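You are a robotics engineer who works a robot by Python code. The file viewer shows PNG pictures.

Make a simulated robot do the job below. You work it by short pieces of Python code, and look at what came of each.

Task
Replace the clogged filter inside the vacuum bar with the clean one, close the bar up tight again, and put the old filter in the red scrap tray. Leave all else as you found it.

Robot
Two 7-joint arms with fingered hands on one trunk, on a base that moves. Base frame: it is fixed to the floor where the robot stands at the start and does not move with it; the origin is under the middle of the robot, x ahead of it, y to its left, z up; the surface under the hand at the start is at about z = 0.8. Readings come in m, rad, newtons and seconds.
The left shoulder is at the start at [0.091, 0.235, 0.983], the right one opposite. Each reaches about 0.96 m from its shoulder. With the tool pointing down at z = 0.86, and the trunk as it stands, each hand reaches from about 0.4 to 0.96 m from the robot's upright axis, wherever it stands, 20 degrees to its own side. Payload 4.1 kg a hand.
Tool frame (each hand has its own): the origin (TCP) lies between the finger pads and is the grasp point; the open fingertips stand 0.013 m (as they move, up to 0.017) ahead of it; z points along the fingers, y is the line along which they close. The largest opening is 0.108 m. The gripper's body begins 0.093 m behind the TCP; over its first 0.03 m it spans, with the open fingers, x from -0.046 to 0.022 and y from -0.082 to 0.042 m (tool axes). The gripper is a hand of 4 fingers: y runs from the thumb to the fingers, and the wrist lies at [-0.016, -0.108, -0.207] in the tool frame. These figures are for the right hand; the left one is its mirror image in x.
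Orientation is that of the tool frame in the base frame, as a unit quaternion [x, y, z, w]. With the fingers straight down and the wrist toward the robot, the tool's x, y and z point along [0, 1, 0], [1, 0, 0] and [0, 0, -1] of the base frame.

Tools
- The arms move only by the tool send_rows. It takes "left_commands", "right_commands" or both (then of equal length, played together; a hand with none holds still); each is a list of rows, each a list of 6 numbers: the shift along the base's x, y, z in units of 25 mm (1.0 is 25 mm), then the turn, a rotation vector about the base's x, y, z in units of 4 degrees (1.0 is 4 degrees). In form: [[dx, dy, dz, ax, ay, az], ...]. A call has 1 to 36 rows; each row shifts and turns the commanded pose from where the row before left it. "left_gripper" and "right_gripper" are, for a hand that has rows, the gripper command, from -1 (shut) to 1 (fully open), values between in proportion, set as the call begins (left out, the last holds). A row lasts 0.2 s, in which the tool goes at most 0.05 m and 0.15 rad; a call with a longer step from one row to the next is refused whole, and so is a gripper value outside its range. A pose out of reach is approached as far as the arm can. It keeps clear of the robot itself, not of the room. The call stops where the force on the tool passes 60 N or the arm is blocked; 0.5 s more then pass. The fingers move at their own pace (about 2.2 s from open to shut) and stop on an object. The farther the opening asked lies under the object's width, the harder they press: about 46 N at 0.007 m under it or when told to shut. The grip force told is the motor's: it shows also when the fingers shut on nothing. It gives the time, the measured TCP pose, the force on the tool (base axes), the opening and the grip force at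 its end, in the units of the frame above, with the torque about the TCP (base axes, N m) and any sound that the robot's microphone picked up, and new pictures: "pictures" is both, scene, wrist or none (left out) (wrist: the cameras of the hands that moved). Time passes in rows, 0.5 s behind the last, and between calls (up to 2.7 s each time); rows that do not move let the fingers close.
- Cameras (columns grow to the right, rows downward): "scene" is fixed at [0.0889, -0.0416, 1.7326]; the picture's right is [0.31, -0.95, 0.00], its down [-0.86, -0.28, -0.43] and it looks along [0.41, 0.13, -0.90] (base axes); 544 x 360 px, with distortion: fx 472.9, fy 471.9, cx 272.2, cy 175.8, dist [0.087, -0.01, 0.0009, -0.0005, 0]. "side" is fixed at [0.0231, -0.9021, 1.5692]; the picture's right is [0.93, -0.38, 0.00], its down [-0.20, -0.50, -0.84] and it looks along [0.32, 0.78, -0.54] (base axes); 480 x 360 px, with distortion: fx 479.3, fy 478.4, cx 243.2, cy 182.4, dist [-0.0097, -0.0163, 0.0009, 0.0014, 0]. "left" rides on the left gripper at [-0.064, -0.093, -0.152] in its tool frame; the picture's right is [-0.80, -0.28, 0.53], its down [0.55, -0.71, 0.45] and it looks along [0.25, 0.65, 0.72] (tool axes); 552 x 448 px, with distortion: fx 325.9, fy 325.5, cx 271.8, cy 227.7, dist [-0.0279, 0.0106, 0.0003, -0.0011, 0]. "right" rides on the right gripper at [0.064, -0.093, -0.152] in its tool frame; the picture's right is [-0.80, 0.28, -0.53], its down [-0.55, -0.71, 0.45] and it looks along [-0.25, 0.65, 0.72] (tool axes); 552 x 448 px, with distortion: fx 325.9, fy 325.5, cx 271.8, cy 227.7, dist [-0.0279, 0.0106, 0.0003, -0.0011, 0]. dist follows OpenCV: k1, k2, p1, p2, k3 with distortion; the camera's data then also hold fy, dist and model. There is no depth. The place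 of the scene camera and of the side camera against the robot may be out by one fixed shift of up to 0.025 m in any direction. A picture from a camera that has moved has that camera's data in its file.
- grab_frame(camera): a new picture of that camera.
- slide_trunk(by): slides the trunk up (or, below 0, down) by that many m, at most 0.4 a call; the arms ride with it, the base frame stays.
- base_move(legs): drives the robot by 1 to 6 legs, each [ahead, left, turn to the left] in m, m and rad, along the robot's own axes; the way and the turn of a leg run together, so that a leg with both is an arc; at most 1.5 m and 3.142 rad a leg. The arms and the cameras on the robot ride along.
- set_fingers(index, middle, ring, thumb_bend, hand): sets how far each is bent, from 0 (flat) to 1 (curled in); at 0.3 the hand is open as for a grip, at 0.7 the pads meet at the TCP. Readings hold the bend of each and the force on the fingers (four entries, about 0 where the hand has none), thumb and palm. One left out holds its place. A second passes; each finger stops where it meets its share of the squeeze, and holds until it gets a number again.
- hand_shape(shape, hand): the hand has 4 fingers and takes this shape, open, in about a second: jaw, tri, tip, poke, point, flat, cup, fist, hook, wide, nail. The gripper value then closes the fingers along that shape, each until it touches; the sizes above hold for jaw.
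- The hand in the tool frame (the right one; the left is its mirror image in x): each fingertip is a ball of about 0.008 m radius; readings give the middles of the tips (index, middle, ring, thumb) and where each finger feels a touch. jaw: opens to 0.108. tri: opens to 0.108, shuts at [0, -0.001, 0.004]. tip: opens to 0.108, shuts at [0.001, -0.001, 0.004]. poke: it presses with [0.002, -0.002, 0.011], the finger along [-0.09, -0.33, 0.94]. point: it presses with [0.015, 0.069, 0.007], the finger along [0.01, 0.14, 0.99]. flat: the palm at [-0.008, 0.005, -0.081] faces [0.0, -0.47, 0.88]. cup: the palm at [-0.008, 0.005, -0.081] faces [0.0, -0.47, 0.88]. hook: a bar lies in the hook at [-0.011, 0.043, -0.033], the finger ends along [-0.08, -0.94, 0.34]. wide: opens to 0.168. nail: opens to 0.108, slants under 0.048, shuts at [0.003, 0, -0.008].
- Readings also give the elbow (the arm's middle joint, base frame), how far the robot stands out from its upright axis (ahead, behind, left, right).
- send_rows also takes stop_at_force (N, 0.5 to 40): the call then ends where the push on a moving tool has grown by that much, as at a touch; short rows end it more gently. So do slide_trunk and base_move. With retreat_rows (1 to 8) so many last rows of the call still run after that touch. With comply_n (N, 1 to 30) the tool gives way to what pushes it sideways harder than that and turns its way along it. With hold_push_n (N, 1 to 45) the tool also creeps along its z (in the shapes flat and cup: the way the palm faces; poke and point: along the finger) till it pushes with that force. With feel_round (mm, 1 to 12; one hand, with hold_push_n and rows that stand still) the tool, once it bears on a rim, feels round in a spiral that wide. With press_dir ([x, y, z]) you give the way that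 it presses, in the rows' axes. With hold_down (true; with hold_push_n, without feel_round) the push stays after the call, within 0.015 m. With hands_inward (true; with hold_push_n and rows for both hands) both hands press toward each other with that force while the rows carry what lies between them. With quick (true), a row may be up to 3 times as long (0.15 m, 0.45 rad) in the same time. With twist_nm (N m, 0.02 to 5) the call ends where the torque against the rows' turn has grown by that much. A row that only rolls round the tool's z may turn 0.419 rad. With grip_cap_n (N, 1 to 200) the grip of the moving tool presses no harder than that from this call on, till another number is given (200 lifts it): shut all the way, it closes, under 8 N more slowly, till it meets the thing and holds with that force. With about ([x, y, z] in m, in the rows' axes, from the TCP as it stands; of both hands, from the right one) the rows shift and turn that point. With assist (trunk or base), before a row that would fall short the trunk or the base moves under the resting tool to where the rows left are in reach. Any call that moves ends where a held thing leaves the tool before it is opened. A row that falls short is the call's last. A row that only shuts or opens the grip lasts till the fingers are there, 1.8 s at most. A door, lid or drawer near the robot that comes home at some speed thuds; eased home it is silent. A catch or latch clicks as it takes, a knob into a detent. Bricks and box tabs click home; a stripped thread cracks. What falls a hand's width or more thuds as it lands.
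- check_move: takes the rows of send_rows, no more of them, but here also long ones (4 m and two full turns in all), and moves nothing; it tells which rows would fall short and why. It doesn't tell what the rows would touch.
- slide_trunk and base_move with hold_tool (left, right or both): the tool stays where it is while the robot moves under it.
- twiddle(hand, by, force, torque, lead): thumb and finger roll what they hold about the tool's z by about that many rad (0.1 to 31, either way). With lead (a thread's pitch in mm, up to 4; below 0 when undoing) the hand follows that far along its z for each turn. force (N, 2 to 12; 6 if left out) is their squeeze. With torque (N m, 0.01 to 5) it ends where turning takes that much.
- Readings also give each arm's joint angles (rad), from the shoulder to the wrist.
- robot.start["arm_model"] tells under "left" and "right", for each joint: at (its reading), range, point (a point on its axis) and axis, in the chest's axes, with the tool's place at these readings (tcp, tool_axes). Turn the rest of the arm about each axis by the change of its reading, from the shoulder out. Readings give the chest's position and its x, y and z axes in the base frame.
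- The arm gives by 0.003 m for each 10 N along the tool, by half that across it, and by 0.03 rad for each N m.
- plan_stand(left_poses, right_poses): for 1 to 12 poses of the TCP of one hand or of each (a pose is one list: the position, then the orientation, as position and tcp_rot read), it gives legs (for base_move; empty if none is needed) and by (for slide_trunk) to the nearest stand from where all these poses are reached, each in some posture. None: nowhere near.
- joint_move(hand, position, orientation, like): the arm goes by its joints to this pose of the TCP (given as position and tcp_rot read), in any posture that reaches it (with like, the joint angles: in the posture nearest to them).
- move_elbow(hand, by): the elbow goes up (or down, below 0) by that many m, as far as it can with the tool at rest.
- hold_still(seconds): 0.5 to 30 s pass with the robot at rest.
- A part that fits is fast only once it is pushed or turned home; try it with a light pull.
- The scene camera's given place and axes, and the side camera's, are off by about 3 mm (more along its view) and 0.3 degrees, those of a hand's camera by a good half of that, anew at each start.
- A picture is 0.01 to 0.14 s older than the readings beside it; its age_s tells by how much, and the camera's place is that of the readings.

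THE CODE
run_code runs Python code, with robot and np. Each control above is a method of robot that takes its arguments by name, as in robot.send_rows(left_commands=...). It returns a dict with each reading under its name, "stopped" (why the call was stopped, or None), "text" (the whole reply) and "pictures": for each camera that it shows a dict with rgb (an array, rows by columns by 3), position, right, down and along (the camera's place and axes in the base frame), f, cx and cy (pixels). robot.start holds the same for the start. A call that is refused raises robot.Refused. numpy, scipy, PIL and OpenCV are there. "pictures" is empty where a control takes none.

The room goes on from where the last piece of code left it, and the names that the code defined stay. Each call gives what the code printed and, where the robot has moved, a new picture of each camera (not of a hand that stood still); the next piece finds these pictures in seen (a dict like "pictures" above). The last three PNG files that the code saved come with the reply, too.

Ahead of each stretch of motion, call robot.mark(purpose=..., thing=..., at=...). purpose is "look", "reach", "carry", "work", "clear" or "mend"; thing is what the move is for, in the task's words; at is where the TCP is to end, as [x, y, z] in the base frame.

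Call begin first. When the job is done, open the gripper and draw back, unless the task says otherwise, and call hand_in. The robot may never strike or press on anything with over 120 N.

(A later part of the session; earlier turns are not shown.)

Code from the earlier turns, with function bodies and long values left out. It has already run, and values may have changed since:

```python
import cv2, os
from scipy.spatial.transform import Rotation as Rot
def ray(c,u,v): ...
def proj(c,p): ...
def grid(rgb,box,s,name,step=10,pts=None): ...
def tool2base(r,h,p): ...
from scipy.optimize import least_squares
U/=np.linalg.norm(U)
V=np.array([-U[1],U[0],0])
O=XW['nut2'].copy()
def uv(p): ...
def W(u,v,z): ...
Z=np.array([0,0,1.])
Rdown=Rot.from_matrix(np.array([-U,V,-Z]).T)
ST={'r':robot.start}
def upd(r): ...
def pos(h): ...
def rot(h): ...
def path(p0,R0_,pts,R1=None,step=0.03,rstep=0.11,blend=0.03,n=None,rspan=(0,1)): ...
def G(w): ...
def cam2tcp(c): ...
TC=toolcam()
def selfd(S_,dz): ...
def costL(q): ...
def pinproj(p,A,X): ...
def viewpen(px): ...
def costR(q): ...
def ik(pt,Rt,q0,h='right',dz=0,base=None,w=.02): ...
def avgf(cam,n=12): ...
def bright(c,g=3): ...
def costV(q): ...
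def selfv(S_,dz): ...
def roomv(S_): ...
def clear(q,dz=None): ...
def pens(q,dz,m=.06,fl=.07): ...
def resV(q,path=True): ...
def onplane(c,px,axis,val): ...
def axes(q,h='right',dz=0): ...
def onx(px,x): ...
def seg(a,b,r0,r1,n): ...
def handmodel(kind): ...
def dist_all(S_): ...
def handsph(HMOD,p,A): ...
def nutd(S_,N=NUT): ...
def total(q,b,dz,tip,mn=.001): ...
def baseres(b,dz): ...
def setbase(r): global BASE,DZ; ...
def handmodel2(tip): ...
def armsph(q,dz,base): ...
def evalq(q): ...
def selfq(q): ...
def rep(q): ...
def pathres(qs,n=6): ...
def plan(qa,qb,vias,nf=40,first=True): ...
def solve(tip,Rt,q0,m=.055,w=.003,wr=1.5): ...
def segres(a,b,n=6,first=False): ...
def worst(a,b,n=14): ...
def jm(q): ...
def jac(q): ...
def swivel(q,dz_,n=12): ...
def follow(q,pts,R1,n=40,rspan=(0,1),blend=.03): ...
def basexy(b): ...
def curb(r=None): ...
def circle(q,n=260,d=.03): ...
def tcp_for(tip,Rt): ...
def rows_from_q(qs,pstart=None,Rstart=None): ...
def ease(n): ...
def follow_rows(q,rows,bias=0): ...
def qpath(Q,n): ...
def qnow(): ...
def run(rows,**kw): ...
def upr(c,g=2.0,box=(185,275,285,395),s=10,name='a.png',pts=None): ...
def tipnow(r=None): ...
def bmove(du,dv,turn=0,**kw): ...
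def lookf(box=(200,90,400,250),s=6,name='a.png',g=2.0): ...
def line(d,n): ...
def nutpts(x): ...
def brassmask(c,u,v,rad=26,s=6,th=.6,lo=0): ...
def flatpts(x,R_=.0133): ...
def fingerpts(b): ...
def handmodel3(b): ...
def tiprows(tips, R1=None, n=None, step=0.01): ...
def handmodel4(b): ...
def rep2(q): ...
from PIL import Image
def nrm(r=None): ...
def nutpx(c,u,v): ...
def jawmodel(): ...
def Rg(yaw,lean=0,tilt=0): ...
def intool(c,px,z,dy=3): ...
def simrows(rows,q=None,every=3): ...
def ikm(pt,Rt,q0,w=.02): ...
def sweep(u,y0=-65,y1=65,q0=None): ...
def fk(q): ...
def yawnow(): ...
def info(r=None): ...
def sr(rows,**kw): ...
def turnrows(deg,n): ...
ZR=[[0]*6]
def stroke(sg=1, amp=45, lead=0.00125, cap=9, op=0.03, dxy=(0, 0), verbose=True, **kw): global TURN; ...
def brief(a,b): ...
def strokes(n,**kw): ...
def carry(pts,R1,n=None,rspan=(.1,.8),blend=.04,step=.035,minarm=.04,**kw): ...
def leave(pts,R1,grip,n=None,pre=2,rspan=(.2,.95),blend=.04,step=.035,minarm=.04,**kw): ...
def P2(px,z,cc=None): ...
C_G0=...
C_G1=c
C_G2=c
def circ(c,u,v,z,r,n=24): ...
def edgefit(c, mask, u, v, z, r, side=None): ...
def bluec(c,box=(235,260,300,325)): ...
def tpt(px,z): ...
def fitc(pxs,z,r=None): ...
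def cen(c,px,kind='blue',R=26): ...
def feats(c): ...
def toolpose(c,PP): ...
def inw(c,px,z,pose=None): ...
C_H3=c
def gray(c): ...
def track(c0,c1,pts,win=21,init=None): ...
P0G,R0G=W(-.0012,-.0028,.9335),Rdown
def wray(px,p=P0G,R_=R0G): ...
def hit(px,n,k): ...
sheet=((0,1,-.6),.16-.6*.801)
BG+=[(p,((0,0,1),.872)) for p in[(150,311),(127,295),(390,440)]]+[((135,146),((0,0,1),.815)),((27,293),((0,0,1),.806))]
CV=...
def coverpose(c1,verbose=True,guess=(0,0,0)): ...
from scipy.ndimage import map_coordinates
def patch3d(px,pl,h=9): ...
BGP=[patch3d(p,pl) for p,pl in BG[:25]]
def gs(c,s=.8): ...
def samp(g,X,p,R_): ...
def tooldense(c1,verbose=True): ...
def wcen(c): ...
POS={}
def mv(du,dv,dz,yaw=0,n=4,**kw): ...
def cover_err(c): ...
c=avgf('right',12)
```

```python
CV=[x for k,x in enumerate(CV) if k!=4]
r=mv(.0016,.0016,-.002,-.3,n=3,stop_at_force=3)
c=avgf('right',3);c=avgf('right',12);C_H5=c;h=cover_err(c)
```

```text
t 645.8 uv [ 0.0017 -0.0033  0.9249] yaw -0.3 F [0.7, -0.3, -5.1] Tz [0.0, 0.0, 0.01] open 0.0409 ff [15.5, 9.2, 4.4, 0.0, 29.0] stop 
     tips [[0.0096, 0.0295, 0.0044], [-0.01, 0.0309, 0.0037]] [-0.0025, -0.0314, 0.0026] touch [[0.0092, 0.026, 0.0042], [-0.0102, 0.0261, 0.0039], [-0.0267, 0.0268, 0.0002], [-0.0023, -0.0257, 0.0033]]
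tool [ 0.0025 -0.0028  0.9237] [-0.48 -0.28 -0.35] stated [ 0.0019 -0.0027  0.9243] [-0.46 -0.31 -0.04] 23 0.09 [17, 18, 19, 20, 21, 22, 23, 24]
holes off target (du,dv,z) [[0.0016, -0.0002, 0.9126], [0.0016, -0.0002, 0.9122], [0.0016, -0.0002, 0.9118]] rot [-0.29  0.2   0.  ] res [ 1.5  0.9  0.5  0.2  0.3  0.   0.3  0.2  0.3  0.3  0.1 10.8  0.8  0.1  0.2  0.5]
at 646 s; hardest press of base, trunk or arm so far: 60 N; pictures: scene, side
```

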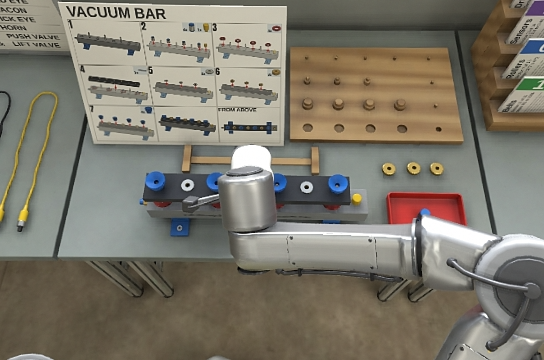

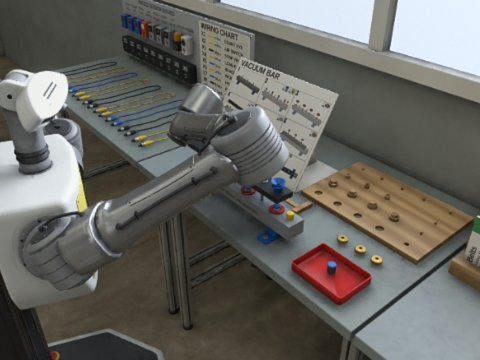

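```python
rows=[np.r_[(-.0006*U-.0002*V-.001*Z)/.025,0,0,0].tolist()]*2+line((0,0,-.013),9)
r=sr(rows,stop_at_force=5)
c=avgf('right',3);c=avgf('right',12);C_H6=c;h=cover_err(c)
grid(c['rgb'],(40,130,440,420),3,'a.png',40)
```

```text
t 648.5 uv [ 0.0013 -0.0032  0.9073] yaw -0.3 F [0.3, 0.0, -4.2] Tz [0.01, 0.03, 0.01] open 0.041 ff [15.4, 9.0, 4.3, 0.0, 28.8] stop 
     tips [[0.0084, 0.0306, 0.0043], [-0.0099, 0.0316, 0.0039]] [-0.0025, -0.0314, 0.0026] touch [[0.0076, 0.0261, 0.0037], [-0.0088, 0.0257, 0.0037], [-0.0266, 0.0261, -0.0002], [-0.0029, -0.0265, 0.0036]]
tool [ 0.0011 -0.0024  0.9081] [-0.65 -0.31 -0.33] stated [-0.0001 -0.0022  0.9078] [-0.47 -0.39 -0.12] 20 0.1 [17, 18, 19, 20, 21, 22, 23, 24]
holes off target (du,dv,z) [[0.0008, 0.0011, 0.8935], [0.0008, 0.0007, 0.8946], [0.0008, 0.0003, 0.8957]] rot [-1.53 -0.56 -0.23] res [0.4 1.8 0.4 0.  0.1 0.2 0.  0.7 0.2 0.  0.1 1.3 2.  1.6 0.3 0.4]
at 648 s; hardest press of base, trunk or arm so far: 60 N; pictures: scene, right, side, a.png
```

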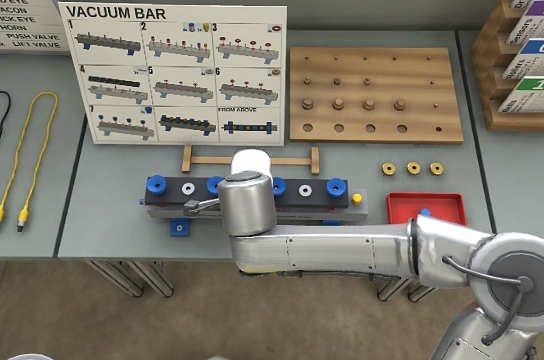

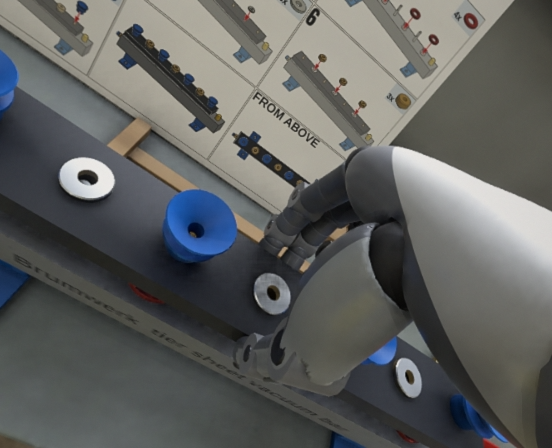

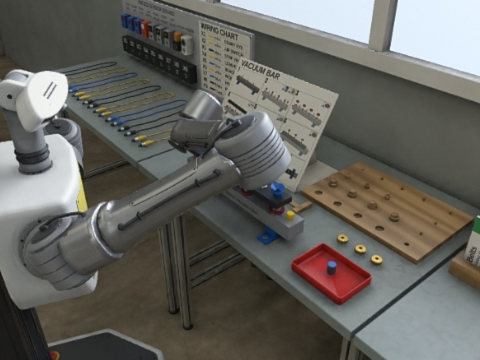

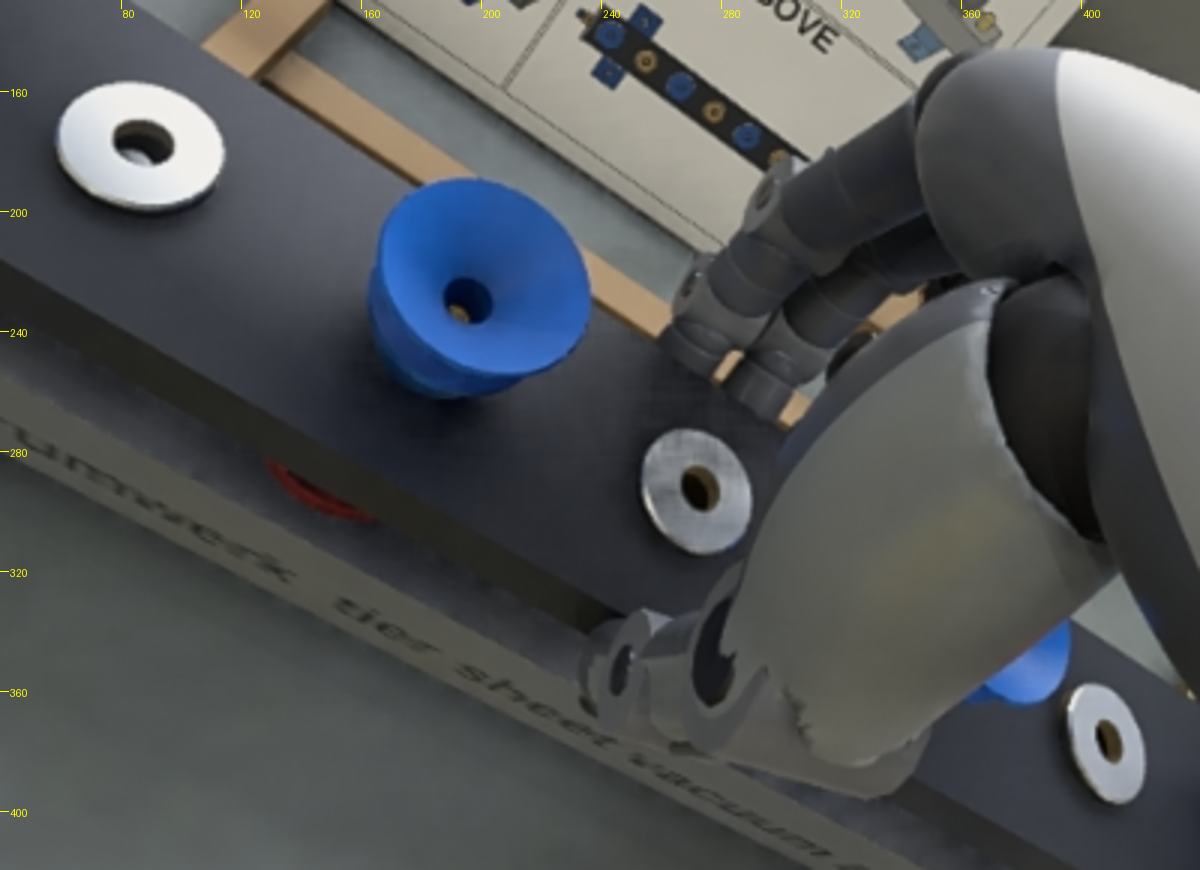

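```python
r=sr(line((-.0003,-.0002,-.009),9),stop_at_force=5)
c=avgf('right',3);c=avgf('right',12);C_H7=c
grid(c['rgb'],(40,130,440,420),3,'a.png',40)
```

```text
t 650.8 uv [-0.0001 -0.0032  0.8978] yaw -0.0 F [0.9, 0.3, -3.6] Tz [-0.01, 0.0, 0.09] open 0.0406 ff [15.4, 8.7, 4.7, 0.0, 28.2] stop 
     tips [[0.0084, 0.0306, 0.0043], [-0.0093, 0.0312, 0.0046]] [-0.0025, -0.0314, 0.0026] touch [[0.0078, 0.0255, 0.0039], [-0.009, 0.0253, 0.0058], [-0.0278, 0.0267, -0.0006], [-0.0033, -0.0266, 0.0021]]
at 651 s; hardest press of base, trunk or arm so far: 60 N; pictures: scene, right, side, a.png
```

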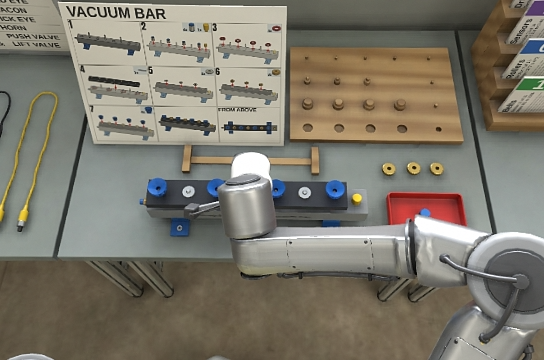

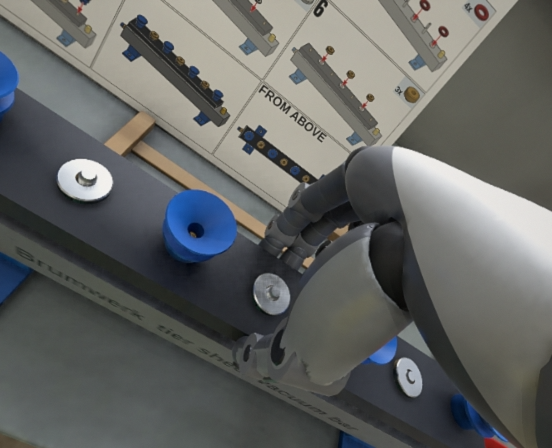

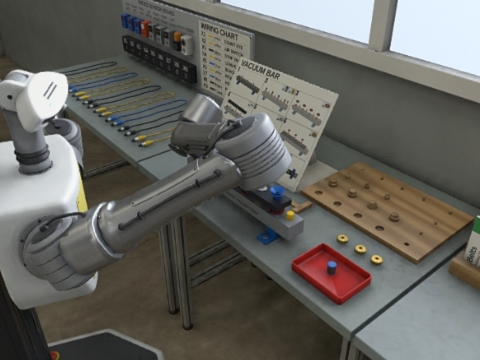

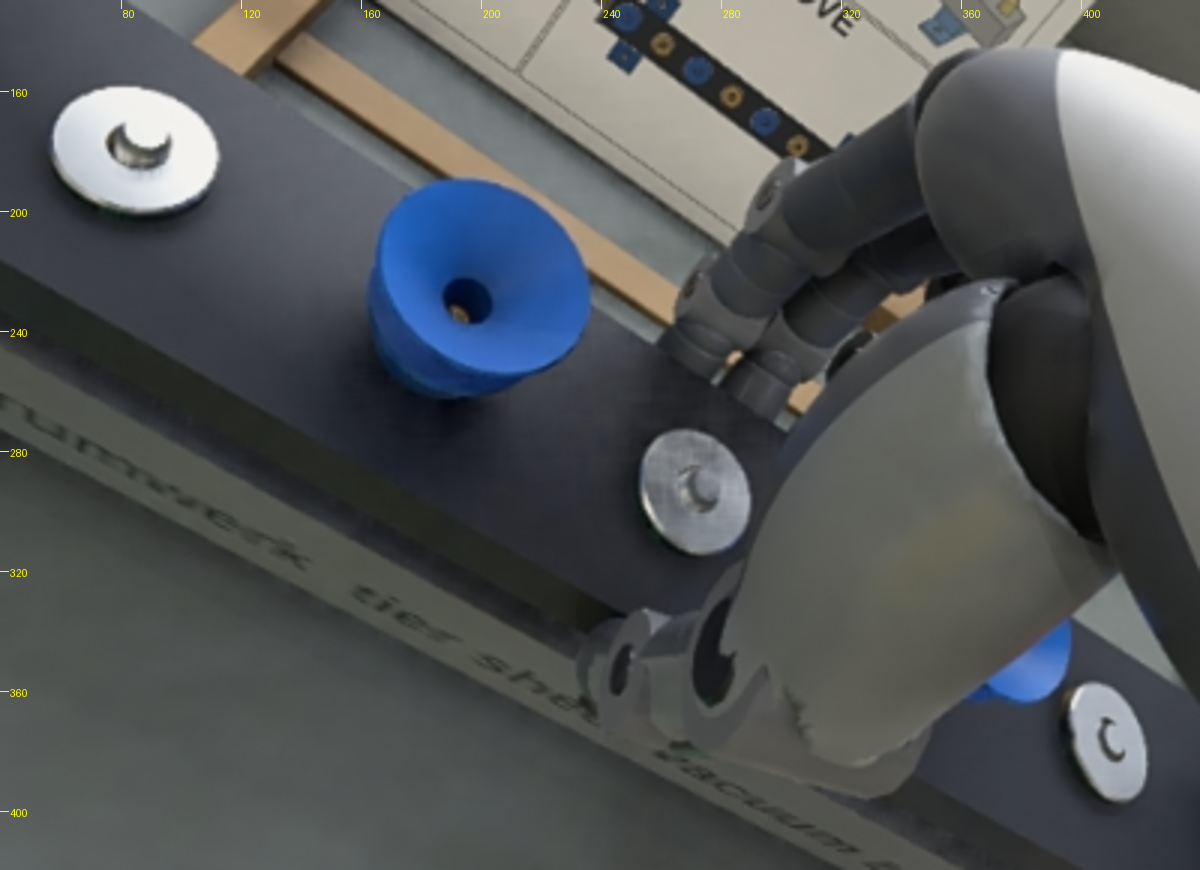

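```python
r=sr(line((0,0,-.016),10),stop_at_force=12)
c=avgf('right',3);c=avgf('right',12);C_H8=c;p1,R1=tooldense(c)
im=Image.new('RGB',(1200,1200))
grid(C_G0['rgb'],(40,140,440,420),2,'a.png',40);im.paste(Image.open('a.png'),(0,0))
grid(c['rgb'],(40,140,440,420),2,'a.png',40);im.paste(Image.open('a.png'),(0,600));im.crop((0,0,800,1160)).save('a.png')
```

```text
t 653.3 uv [ 0.0007 -0.0031  0.887 ] yaw -0.3 F [-1.8, 0.2, 5.4] Tz [0.01, 0.04, 0.01] open 0.0406 ff [15.3, 8.8, 4.0, 0.0, 29.7] stop 
     tips [[0.0089, 0.0297, 0.0038], [-0.0085, 0.0303, 0.0047]] [-0.0025, -0.0314, 0.0026] touch [[0.0093, 0.0257, 0.0043], [-0.0091, 0.0267, 0.0046], [-0.0277, 0.0258, 0.0001], [-0.0027, -0.0255, 0.0031]]
tool [ 0.0005 -0.0026  0.8865] [-0.34 -0.27 -0.38] stated [ 0.0012 -0.0019  0.8851] [ 0.06 -0.25 -0.15] 19 0.14 [17, 18, 19, 20, 21, 22, 23, 24]
at 653 s; hardest press of base, trunk or arm so far: 60 N; pictures: scene, right, side, a.png
```

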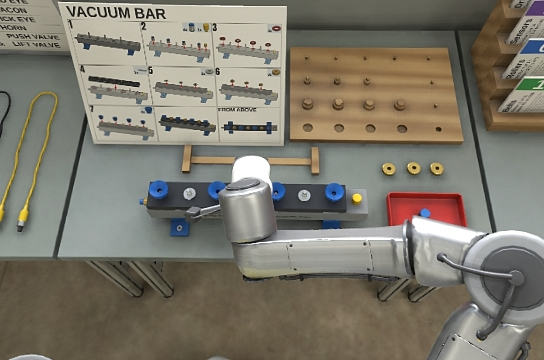

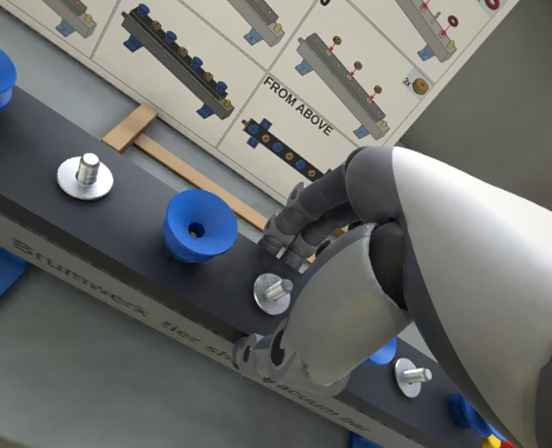

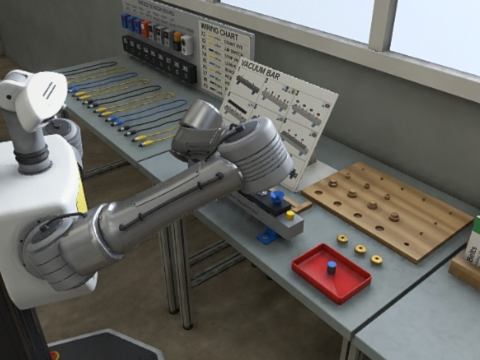

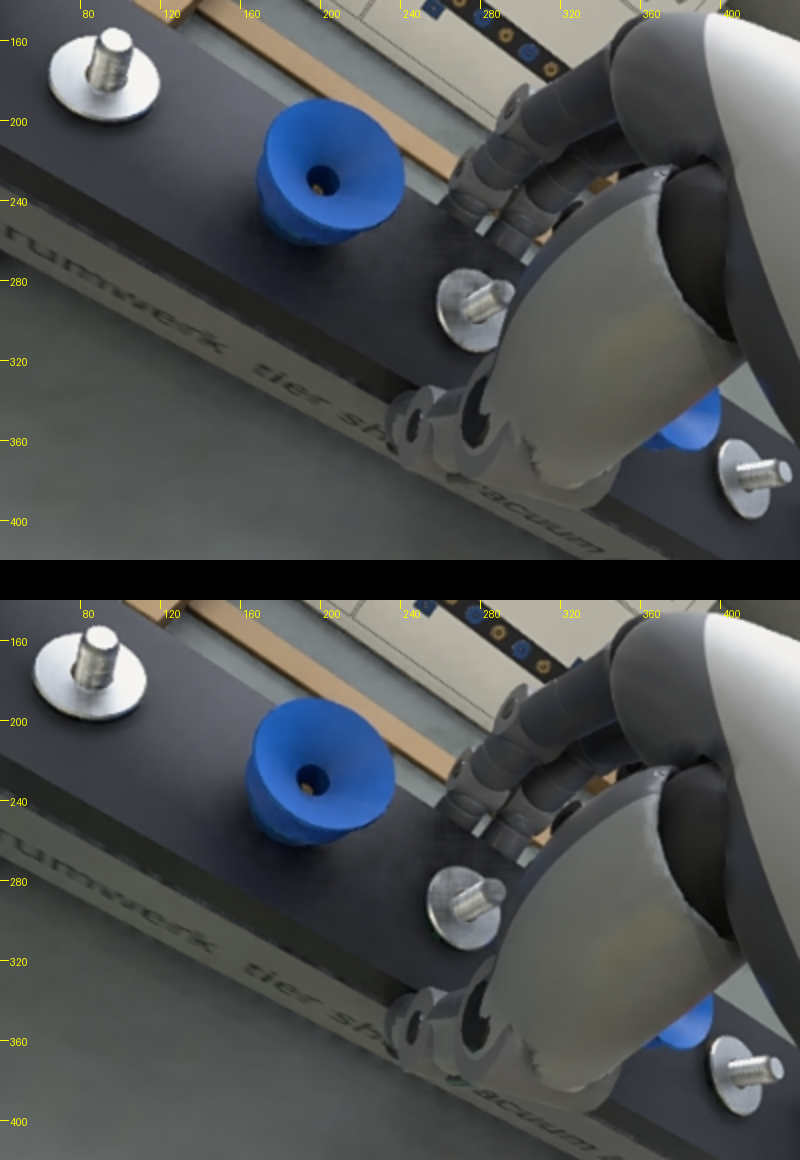

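```python
robot.mark(purpose='clear',thing='cover of the vacuum bar',at=list(W(0,-.003,.95)))
r=sr(line((0,0,.001),1)+ZR*3,right_gripper=G(.066))
if max(r['right_finger forces'])<1:
    robot.mark(purpose='reach',thing='middle nut',at=list(W(.351,.103,.814)))
    r=carry([(0,-.003,.96),(.12,.05,.965),(.33,.10,.93),(.351,.103,.853)],Rg(0),n=18,blend=.04)
    r=upd(robot.hand_shape(shape='tri',hand='right'));info(r)
    c=avgf('right',2);c=avgf('right',8);grid(c['rgb'],(195,280,275,360),10,'a.png',5)
    cs=avgf('scene',8);grid(cs['rgb'],(135,170,375,245),5,'b.png',20)
```

```text
t 654.6 uv [ 0.0014 -0.004   0.8849] yaw -0.3 F [-0.2, 0.3, 0.1] Tz [-0.01, 0.02, -0.02] open 0.0666 ff [0.0, 0.0, 0.0, 0.0, 0.0] stop 
     tips [[0.0086, 0.0417, 0.0045], [-0.0102, 0.0416, 0.0036]] [-0.0035, -0.0417, 0.0025] touch None
t 659.2 uv [0.3498 0.1047 0.8512] yaw -0.1 F [0.1, 1.0, 0.0] Tz [0.03, 0.03, 0.02] open 0.0657 ff [0.0, 0.1, 0.1, 0.0, 0.0] stop 
     tips [[0.0084, 0.0414, 0.0042], [-0.0104, 0.0412, 0.0035]] [-0.0035, -0.0408, 0.0023] touch None
     elbow [ 0.48 -0.33  1.1 ] [ 1.68  1.13 -1.63  1.79  1.35 -0.83  0.83]
t 660.1 uv [0.3499 0.1046 0.8513] yaw -0.1 F [0.3, -0.2, 0.5] Tz [0.02, 0.02, 0.01] open 0.1028 ff [0.0, 0.0, 0.1, 0.0, 0.1] stop 
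     tips [[0.0106, 0.0614, 0.0039], [-0.0087, 0.0612, 0.0041]] [-0.0071, -0.0611, 0.0019] touch None
at 660 s; hardest press of base, trunk or arm so far: 60 N; pictures: scene, right, side, a.png, b.png
```

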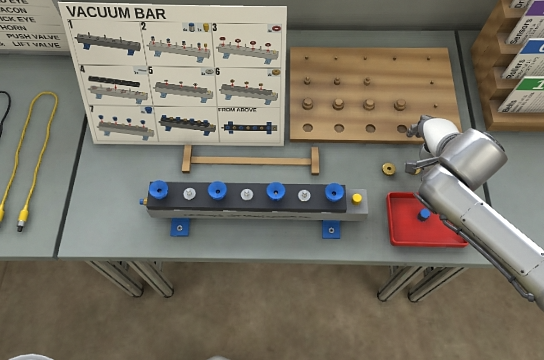

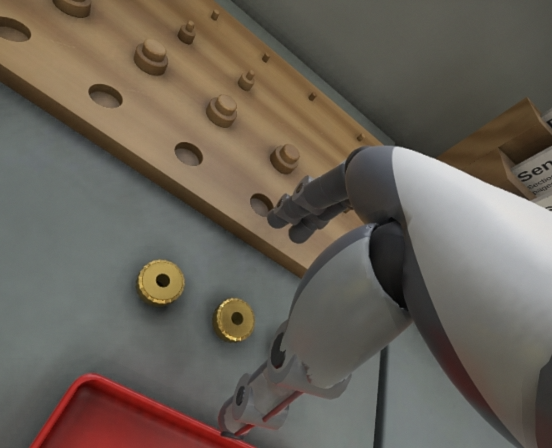

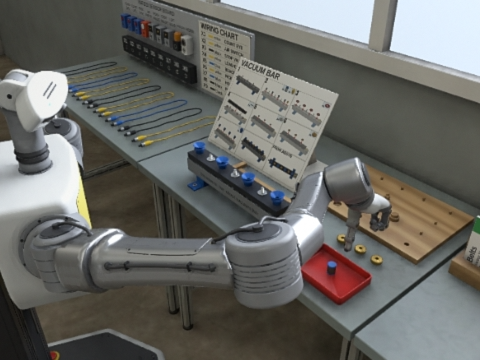

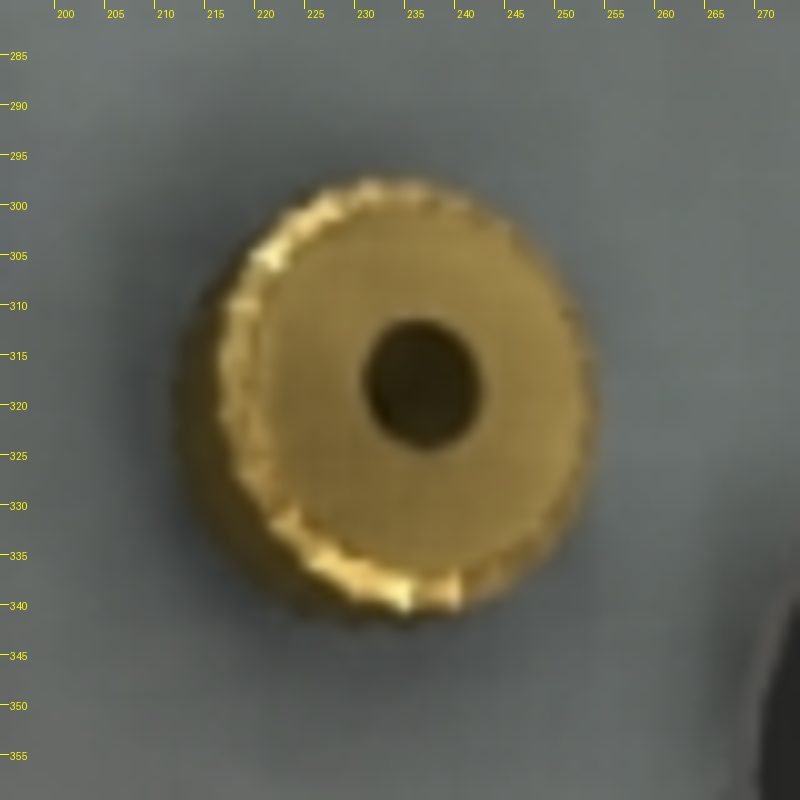

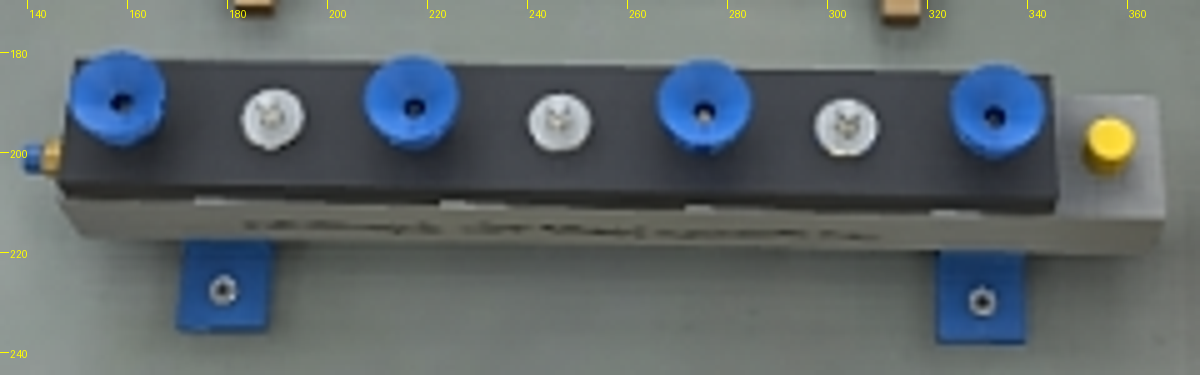

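```python
def holepx(c,px,R=10):
    x0,y0=int(px[0])-R,int(px[1])-R;a=c['rgb'].astype(float)[y0:y0+2*R,x0:x0+2*R].mean(2)
    lo,hi=np.percentile(a,8),np.percentile(a,80);m=np.clip(((lo+hi)/2-a)/((hi-lo)/3)+.5,0,1)
    y,x=np.mgrid[y0:y0+2*R,x0:x0+2*R];return np.array([(m*x).sum()/m.sum()+.5,(m*y).sum()/m.sum()+.5]).round(1)
def picknut(c,px,wide):
    t,P_,cp=intool(c,px,.8142);print(t,P_,cp)
    d=rot('right').apply([t[0]+.0003,t[1]+.0005,0]);h=(cp[2]+uv(pos('right'))[2])/2-.8142
    rows=(path(pos('right'),rot('right'),[pos('right')+d+[0,0,-(h-.022)]],None,n=6) if wide else path(pos('right'),rot('right'),[pos('right')+d+[0,0,-(h-.022)]],None,n=3))+line((0,0,-.016),3)+line((0,0,-.0062),3)
    r=sr(rows,right_gripper=G(.036),stop_at_force=2.5)
    c=avgf('right',2);c=avgf('right',6);print('hole',holepx(c,(267,297)));return c
c=picknut(c,(236.8,318),True)
grid(c['rgb'],(215,245,315,345),9,'a.png',10)
```

```text
[-0.001  -0.0029  0.0363] [0.3499 0.1014 0.8142] [0.3488 0.1045 0.8505]
t 662.8 uv [0.3491 0.1019 0.8164] yaw -0.1 F [0.1, 0.8, 0.2] Tz [0.02, -0.02, 0.01] open 0.0358 ff [0.0, 0.1, 0.0, 0.0, 0.0] stop 
     tips [[0.0085, 0.0251, 0.0051], [-0.0104, 0.0262, 0.0037]] [-0.0028, -0.0259, 0.0022] touch None
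hole [266.7 300. ]
at 663 s; hardest press of base, trunk or arm so far: 60 N; pictures: scene, right, side, a.png
```

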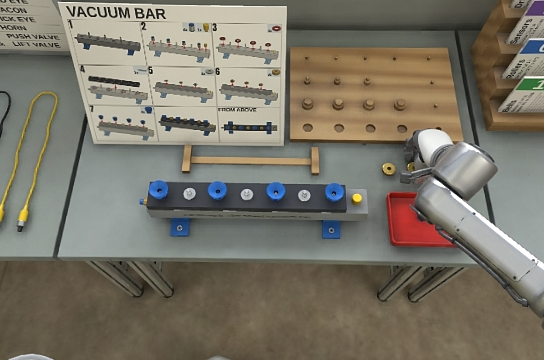

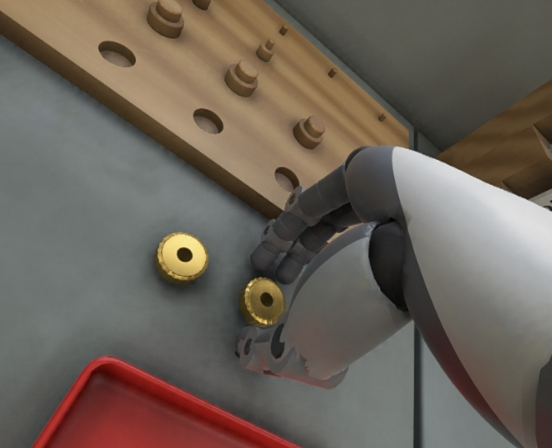

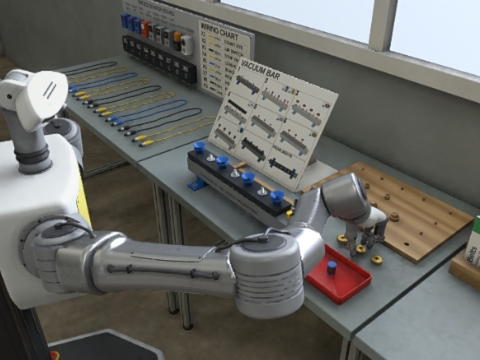

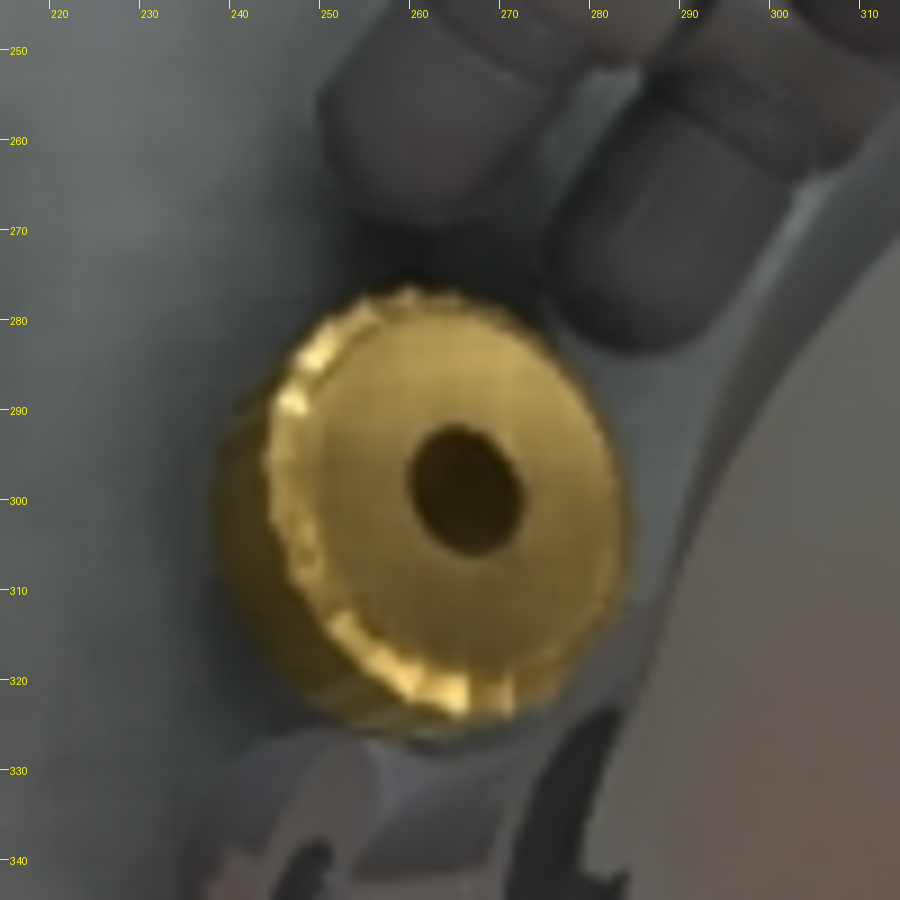

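```python
r=sr(line((0,-.0004,-.0022),2),stop_at_force=2)
r=sr(ZR*4,right_gripper=-1,grip_cap_n=9)
if r.get('right_touch') and all(r['right_touch'][k] for k in(0,1,3)):
    robot.mark(purpose='carry',thing='middle nut onto its stud',at=list(W(0,-.0025,.912)))
    r=sr(line((0,0,.008),2)+line((0,0,.02),2))
    c=avgf('right',2);c=avgf('right',8);print('hole',holepx(c,(267,297)));grid(c['rgb'],(215,245,315,345),9,'a.png',10)
```

```text
t 663.6 uv [0.35   0.1001 0.8144] yaw -0.1 F [-0.5, 0.2, 0.9] Tz [0.01, -0.02, 0.0] open 0.0358 ff [0.0, 0.0, 0.0, 0.0, 0.0] stop 
     tips [[0.0085, 0.0251, 0.0051], [-0.0104, 0.0262, 0.0037]] [-0.0028, -0.0259, 0.0022] touch None
t 665.7 uv [0.35   0.1002 0.8144] yaw -0.1 F [-0.6, -0.1, 0.2] Tz [-0.02, 0.01, -0.01] open 0.0205 ff [3.4, 3.9, 0.1, 0.0, 7.6] stop 
     tips [[0.01, 0.0162, 0.0038], [-0.009, 0.0182, 0.0033]] [-0.0016, -0.0192, 0.0029] touch [[0.007, 0.0103, 0.0046], [-0.0056, 0.0135, 0.0038], None, [-0.0018, -0.0138, 0.003]]
t 667.0 uv [0.3502 0.0995 0.8424] yaw -0.1 F [0.6, 0.3, -1.4] Tz [-0.02, -0.02, 0.0] open 0.021 ff [4.4, 4.2, 0.0, 0.0, 7.9] stop 
     tips [[0.0092, 0.0164, 0.0047], [-0.009, 0.0182, 0.0033]] [-0.0019, -0.0197, 0.0029] touch [[0.0068, 0.012, 0.0041], [-0.0063, 0.0122, 0.0036], None, [-0.0002, -0.0131, 0.0032]]
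hole [267.1 300. ]
at 667 s; hardest press of base, trunk or arm so far: 60 N; pictures: scene, right, side, a.png
```

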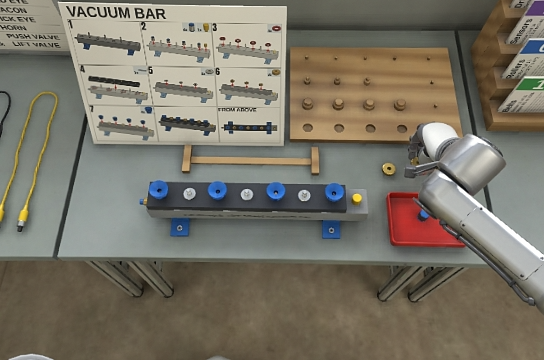

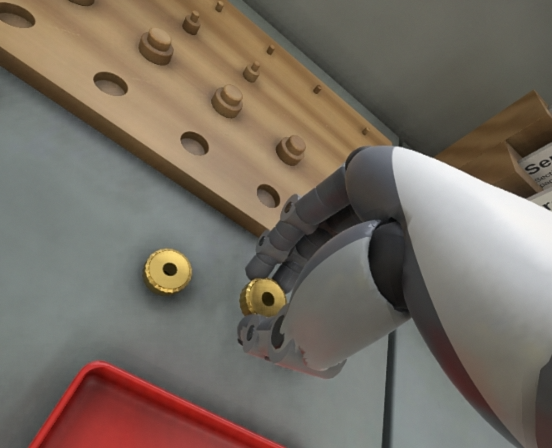

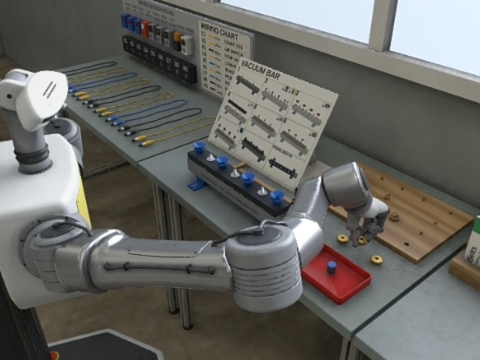

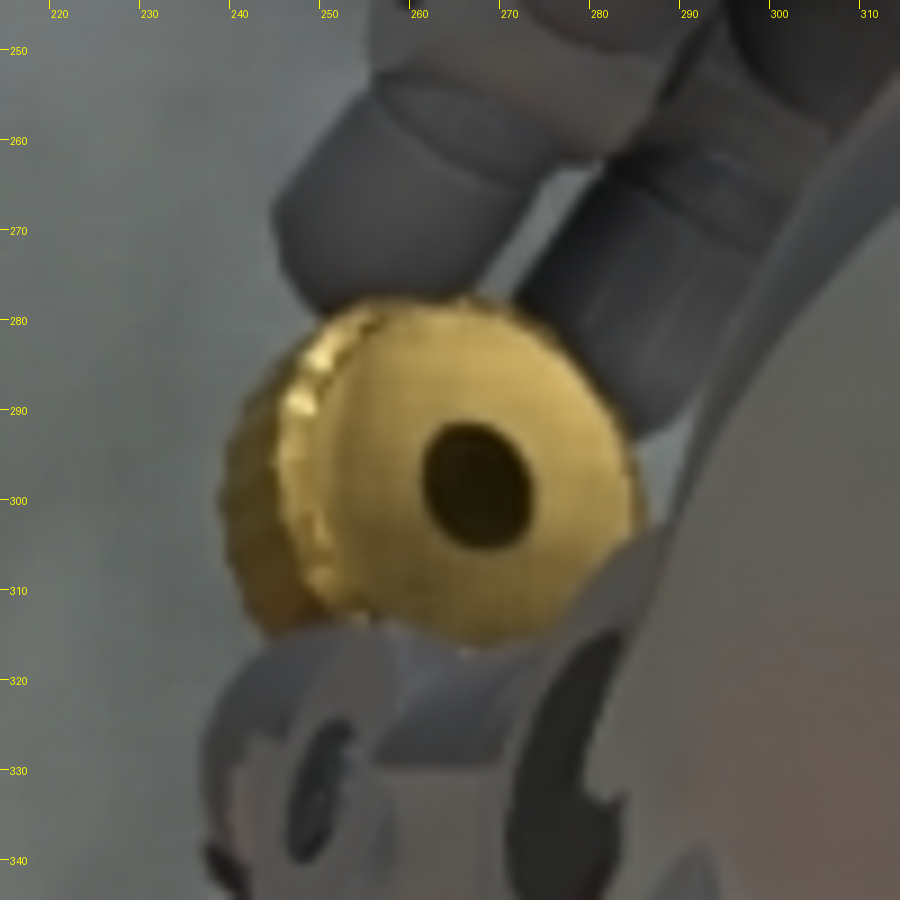

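```python
r=carry([(.345,.10,.90),(.28,.08,.96),(.04,.0,.972),(0,-.0025,.962),(0,-.0025,.943)],Rg(45),n=20,blend=.035,rspan=(.2,.9))
c=avgf('right',3);c=avgf('right',10);C_S2=c;grid(c['rgb'],(200,265,300,345),12,'a.png',5)
```

```text
t 672.1 uv [ 0.0017 -0.0015  0.9418] yaw 44.9 F [-0.2, -0.1, -0.3] Tz [0.0, 0.0, 0.0] open 0.02 ff [3.9, 3.8, 0.1, 0.0, 7.6] stop 
     tips [[0.0098, 0.0153, 0.0035], [-0.009, 0.0182, 0.0033]] [-0.0011, -0.0184, 0.0034] touch [[0.0065, 0.0115, 0.0036], [-0.0058, 0.0132, 0.0036], None, [-0.0007, -0.0134, 0.003]]
     elbow [ 0.38 -0.25  1.17] [ 1.93  0.84 -1.42  2.09  1.62 -0.84  0.66]
at 672 s; hardest press of base, trunk or arm so far: 60 N; pictures: scene, right, side, a.png
```

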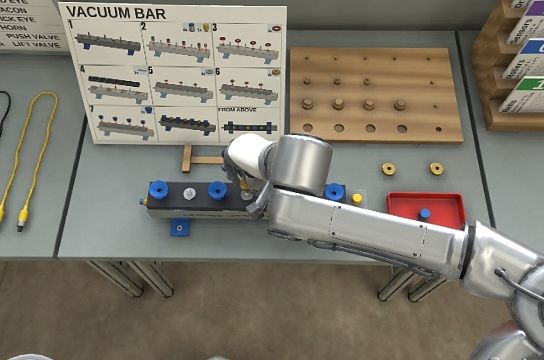

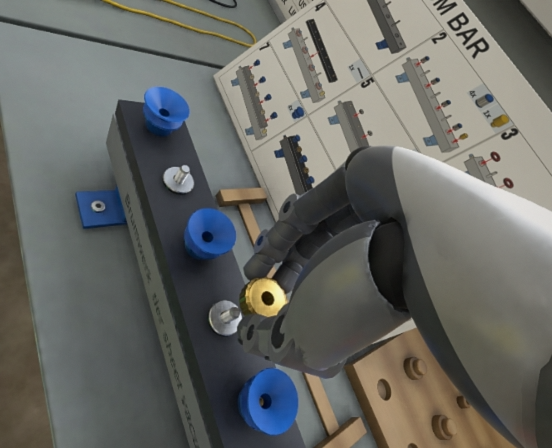

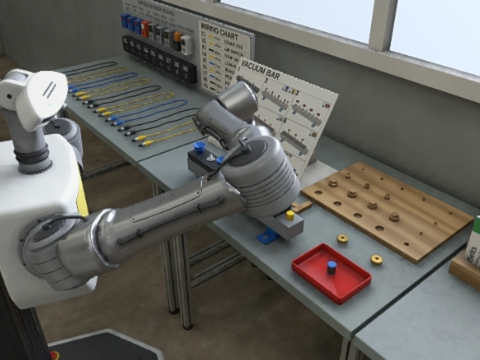

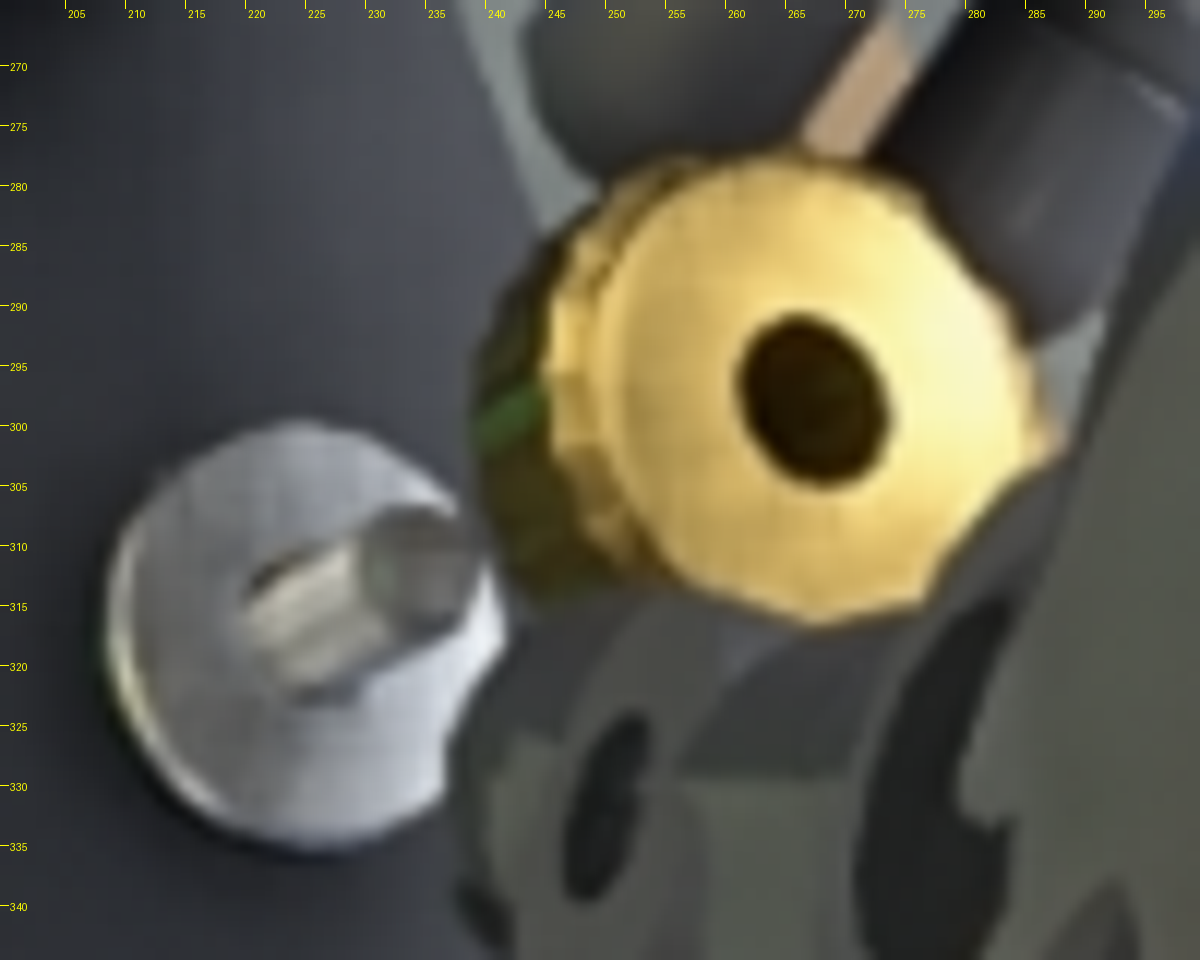

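```python
def offs(c,stud,washer,hole):
    zt=(uv(cam2tcp(c)[0])[2]+uv(pos('right'))[2])/2
    a=tpt(stud,zt-.907);w=tpt(washer,zt-.8925);h=tpt(hole,-.0005)
    print(zt,'stud',a.round(4),'washer',w.round(4),'hole',h.round(4),'tilt',np.degrees((rot('right')*Rg(yawnow()).inv()).as_rotvec()).round(2));return a,w,h,zt
a,w,h,zt=offs(c,(235,311.5),(225.3,317.3),(267.4,298))
print('ref on-stud grip',tpt((267.7,296.2),-.0005), uv(tool2base(ST['r'],'right',a)))
```

```text
0.9413572840559082 stud [ 0.0024 -0.0006  0.0344] washer [ 0.0024 -0.0007  0.0489] hole [-0.001  -0.0007 -0.0005] tilt [0.22 0.42 0.  ]
ref on-stud grip [-0.0008  0.0004 -0.0005] [ 0.0003 -0.0039  0.9075]
at 672 s; hardest press of base, trunk or arm so far: 60 N; pictures: none, as the robot has not moved
```

```python
d=rot('right').apply([.0032,.0001,0])+[0,0,-.0185]
r=sr(path(pos('right'),rot('right'),[pos('right')+d*[1,1,.6],pos('right')+d],None,n=6,blend=.004),stop_at_force=2.5)
c=avgf('right',3);c=avgf('right',10);C_S2b=c;grid(c['rgb'],(200,265,300,345),12,'a.png',5)
```

```text
t 673.6 uv [-0.001  -0.0037  0.924 ] yaw 44.9 F [-0.4, -0.4, -0.4] Tz [0.0, -0.02, 0.0] open 0.02 ff [3.8, 3.8, 0.0, 0.0, 7.7] stop 
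     tips [[0.0098, 0.0153, 0.0035], [-0.009, 0.0182, 0.0033]] [-0.0011, -0.0184, 0.0034] touch [[0.0079, 0.0113, 0.0042], [-0.0064, 0.0127, 0.0032], None, [-0.0013, -0.0137, 0.0027]]
at 674 s; hardest press of base, trunk or arm so far: 60 N; pictures: scene, right, side, a.png
```

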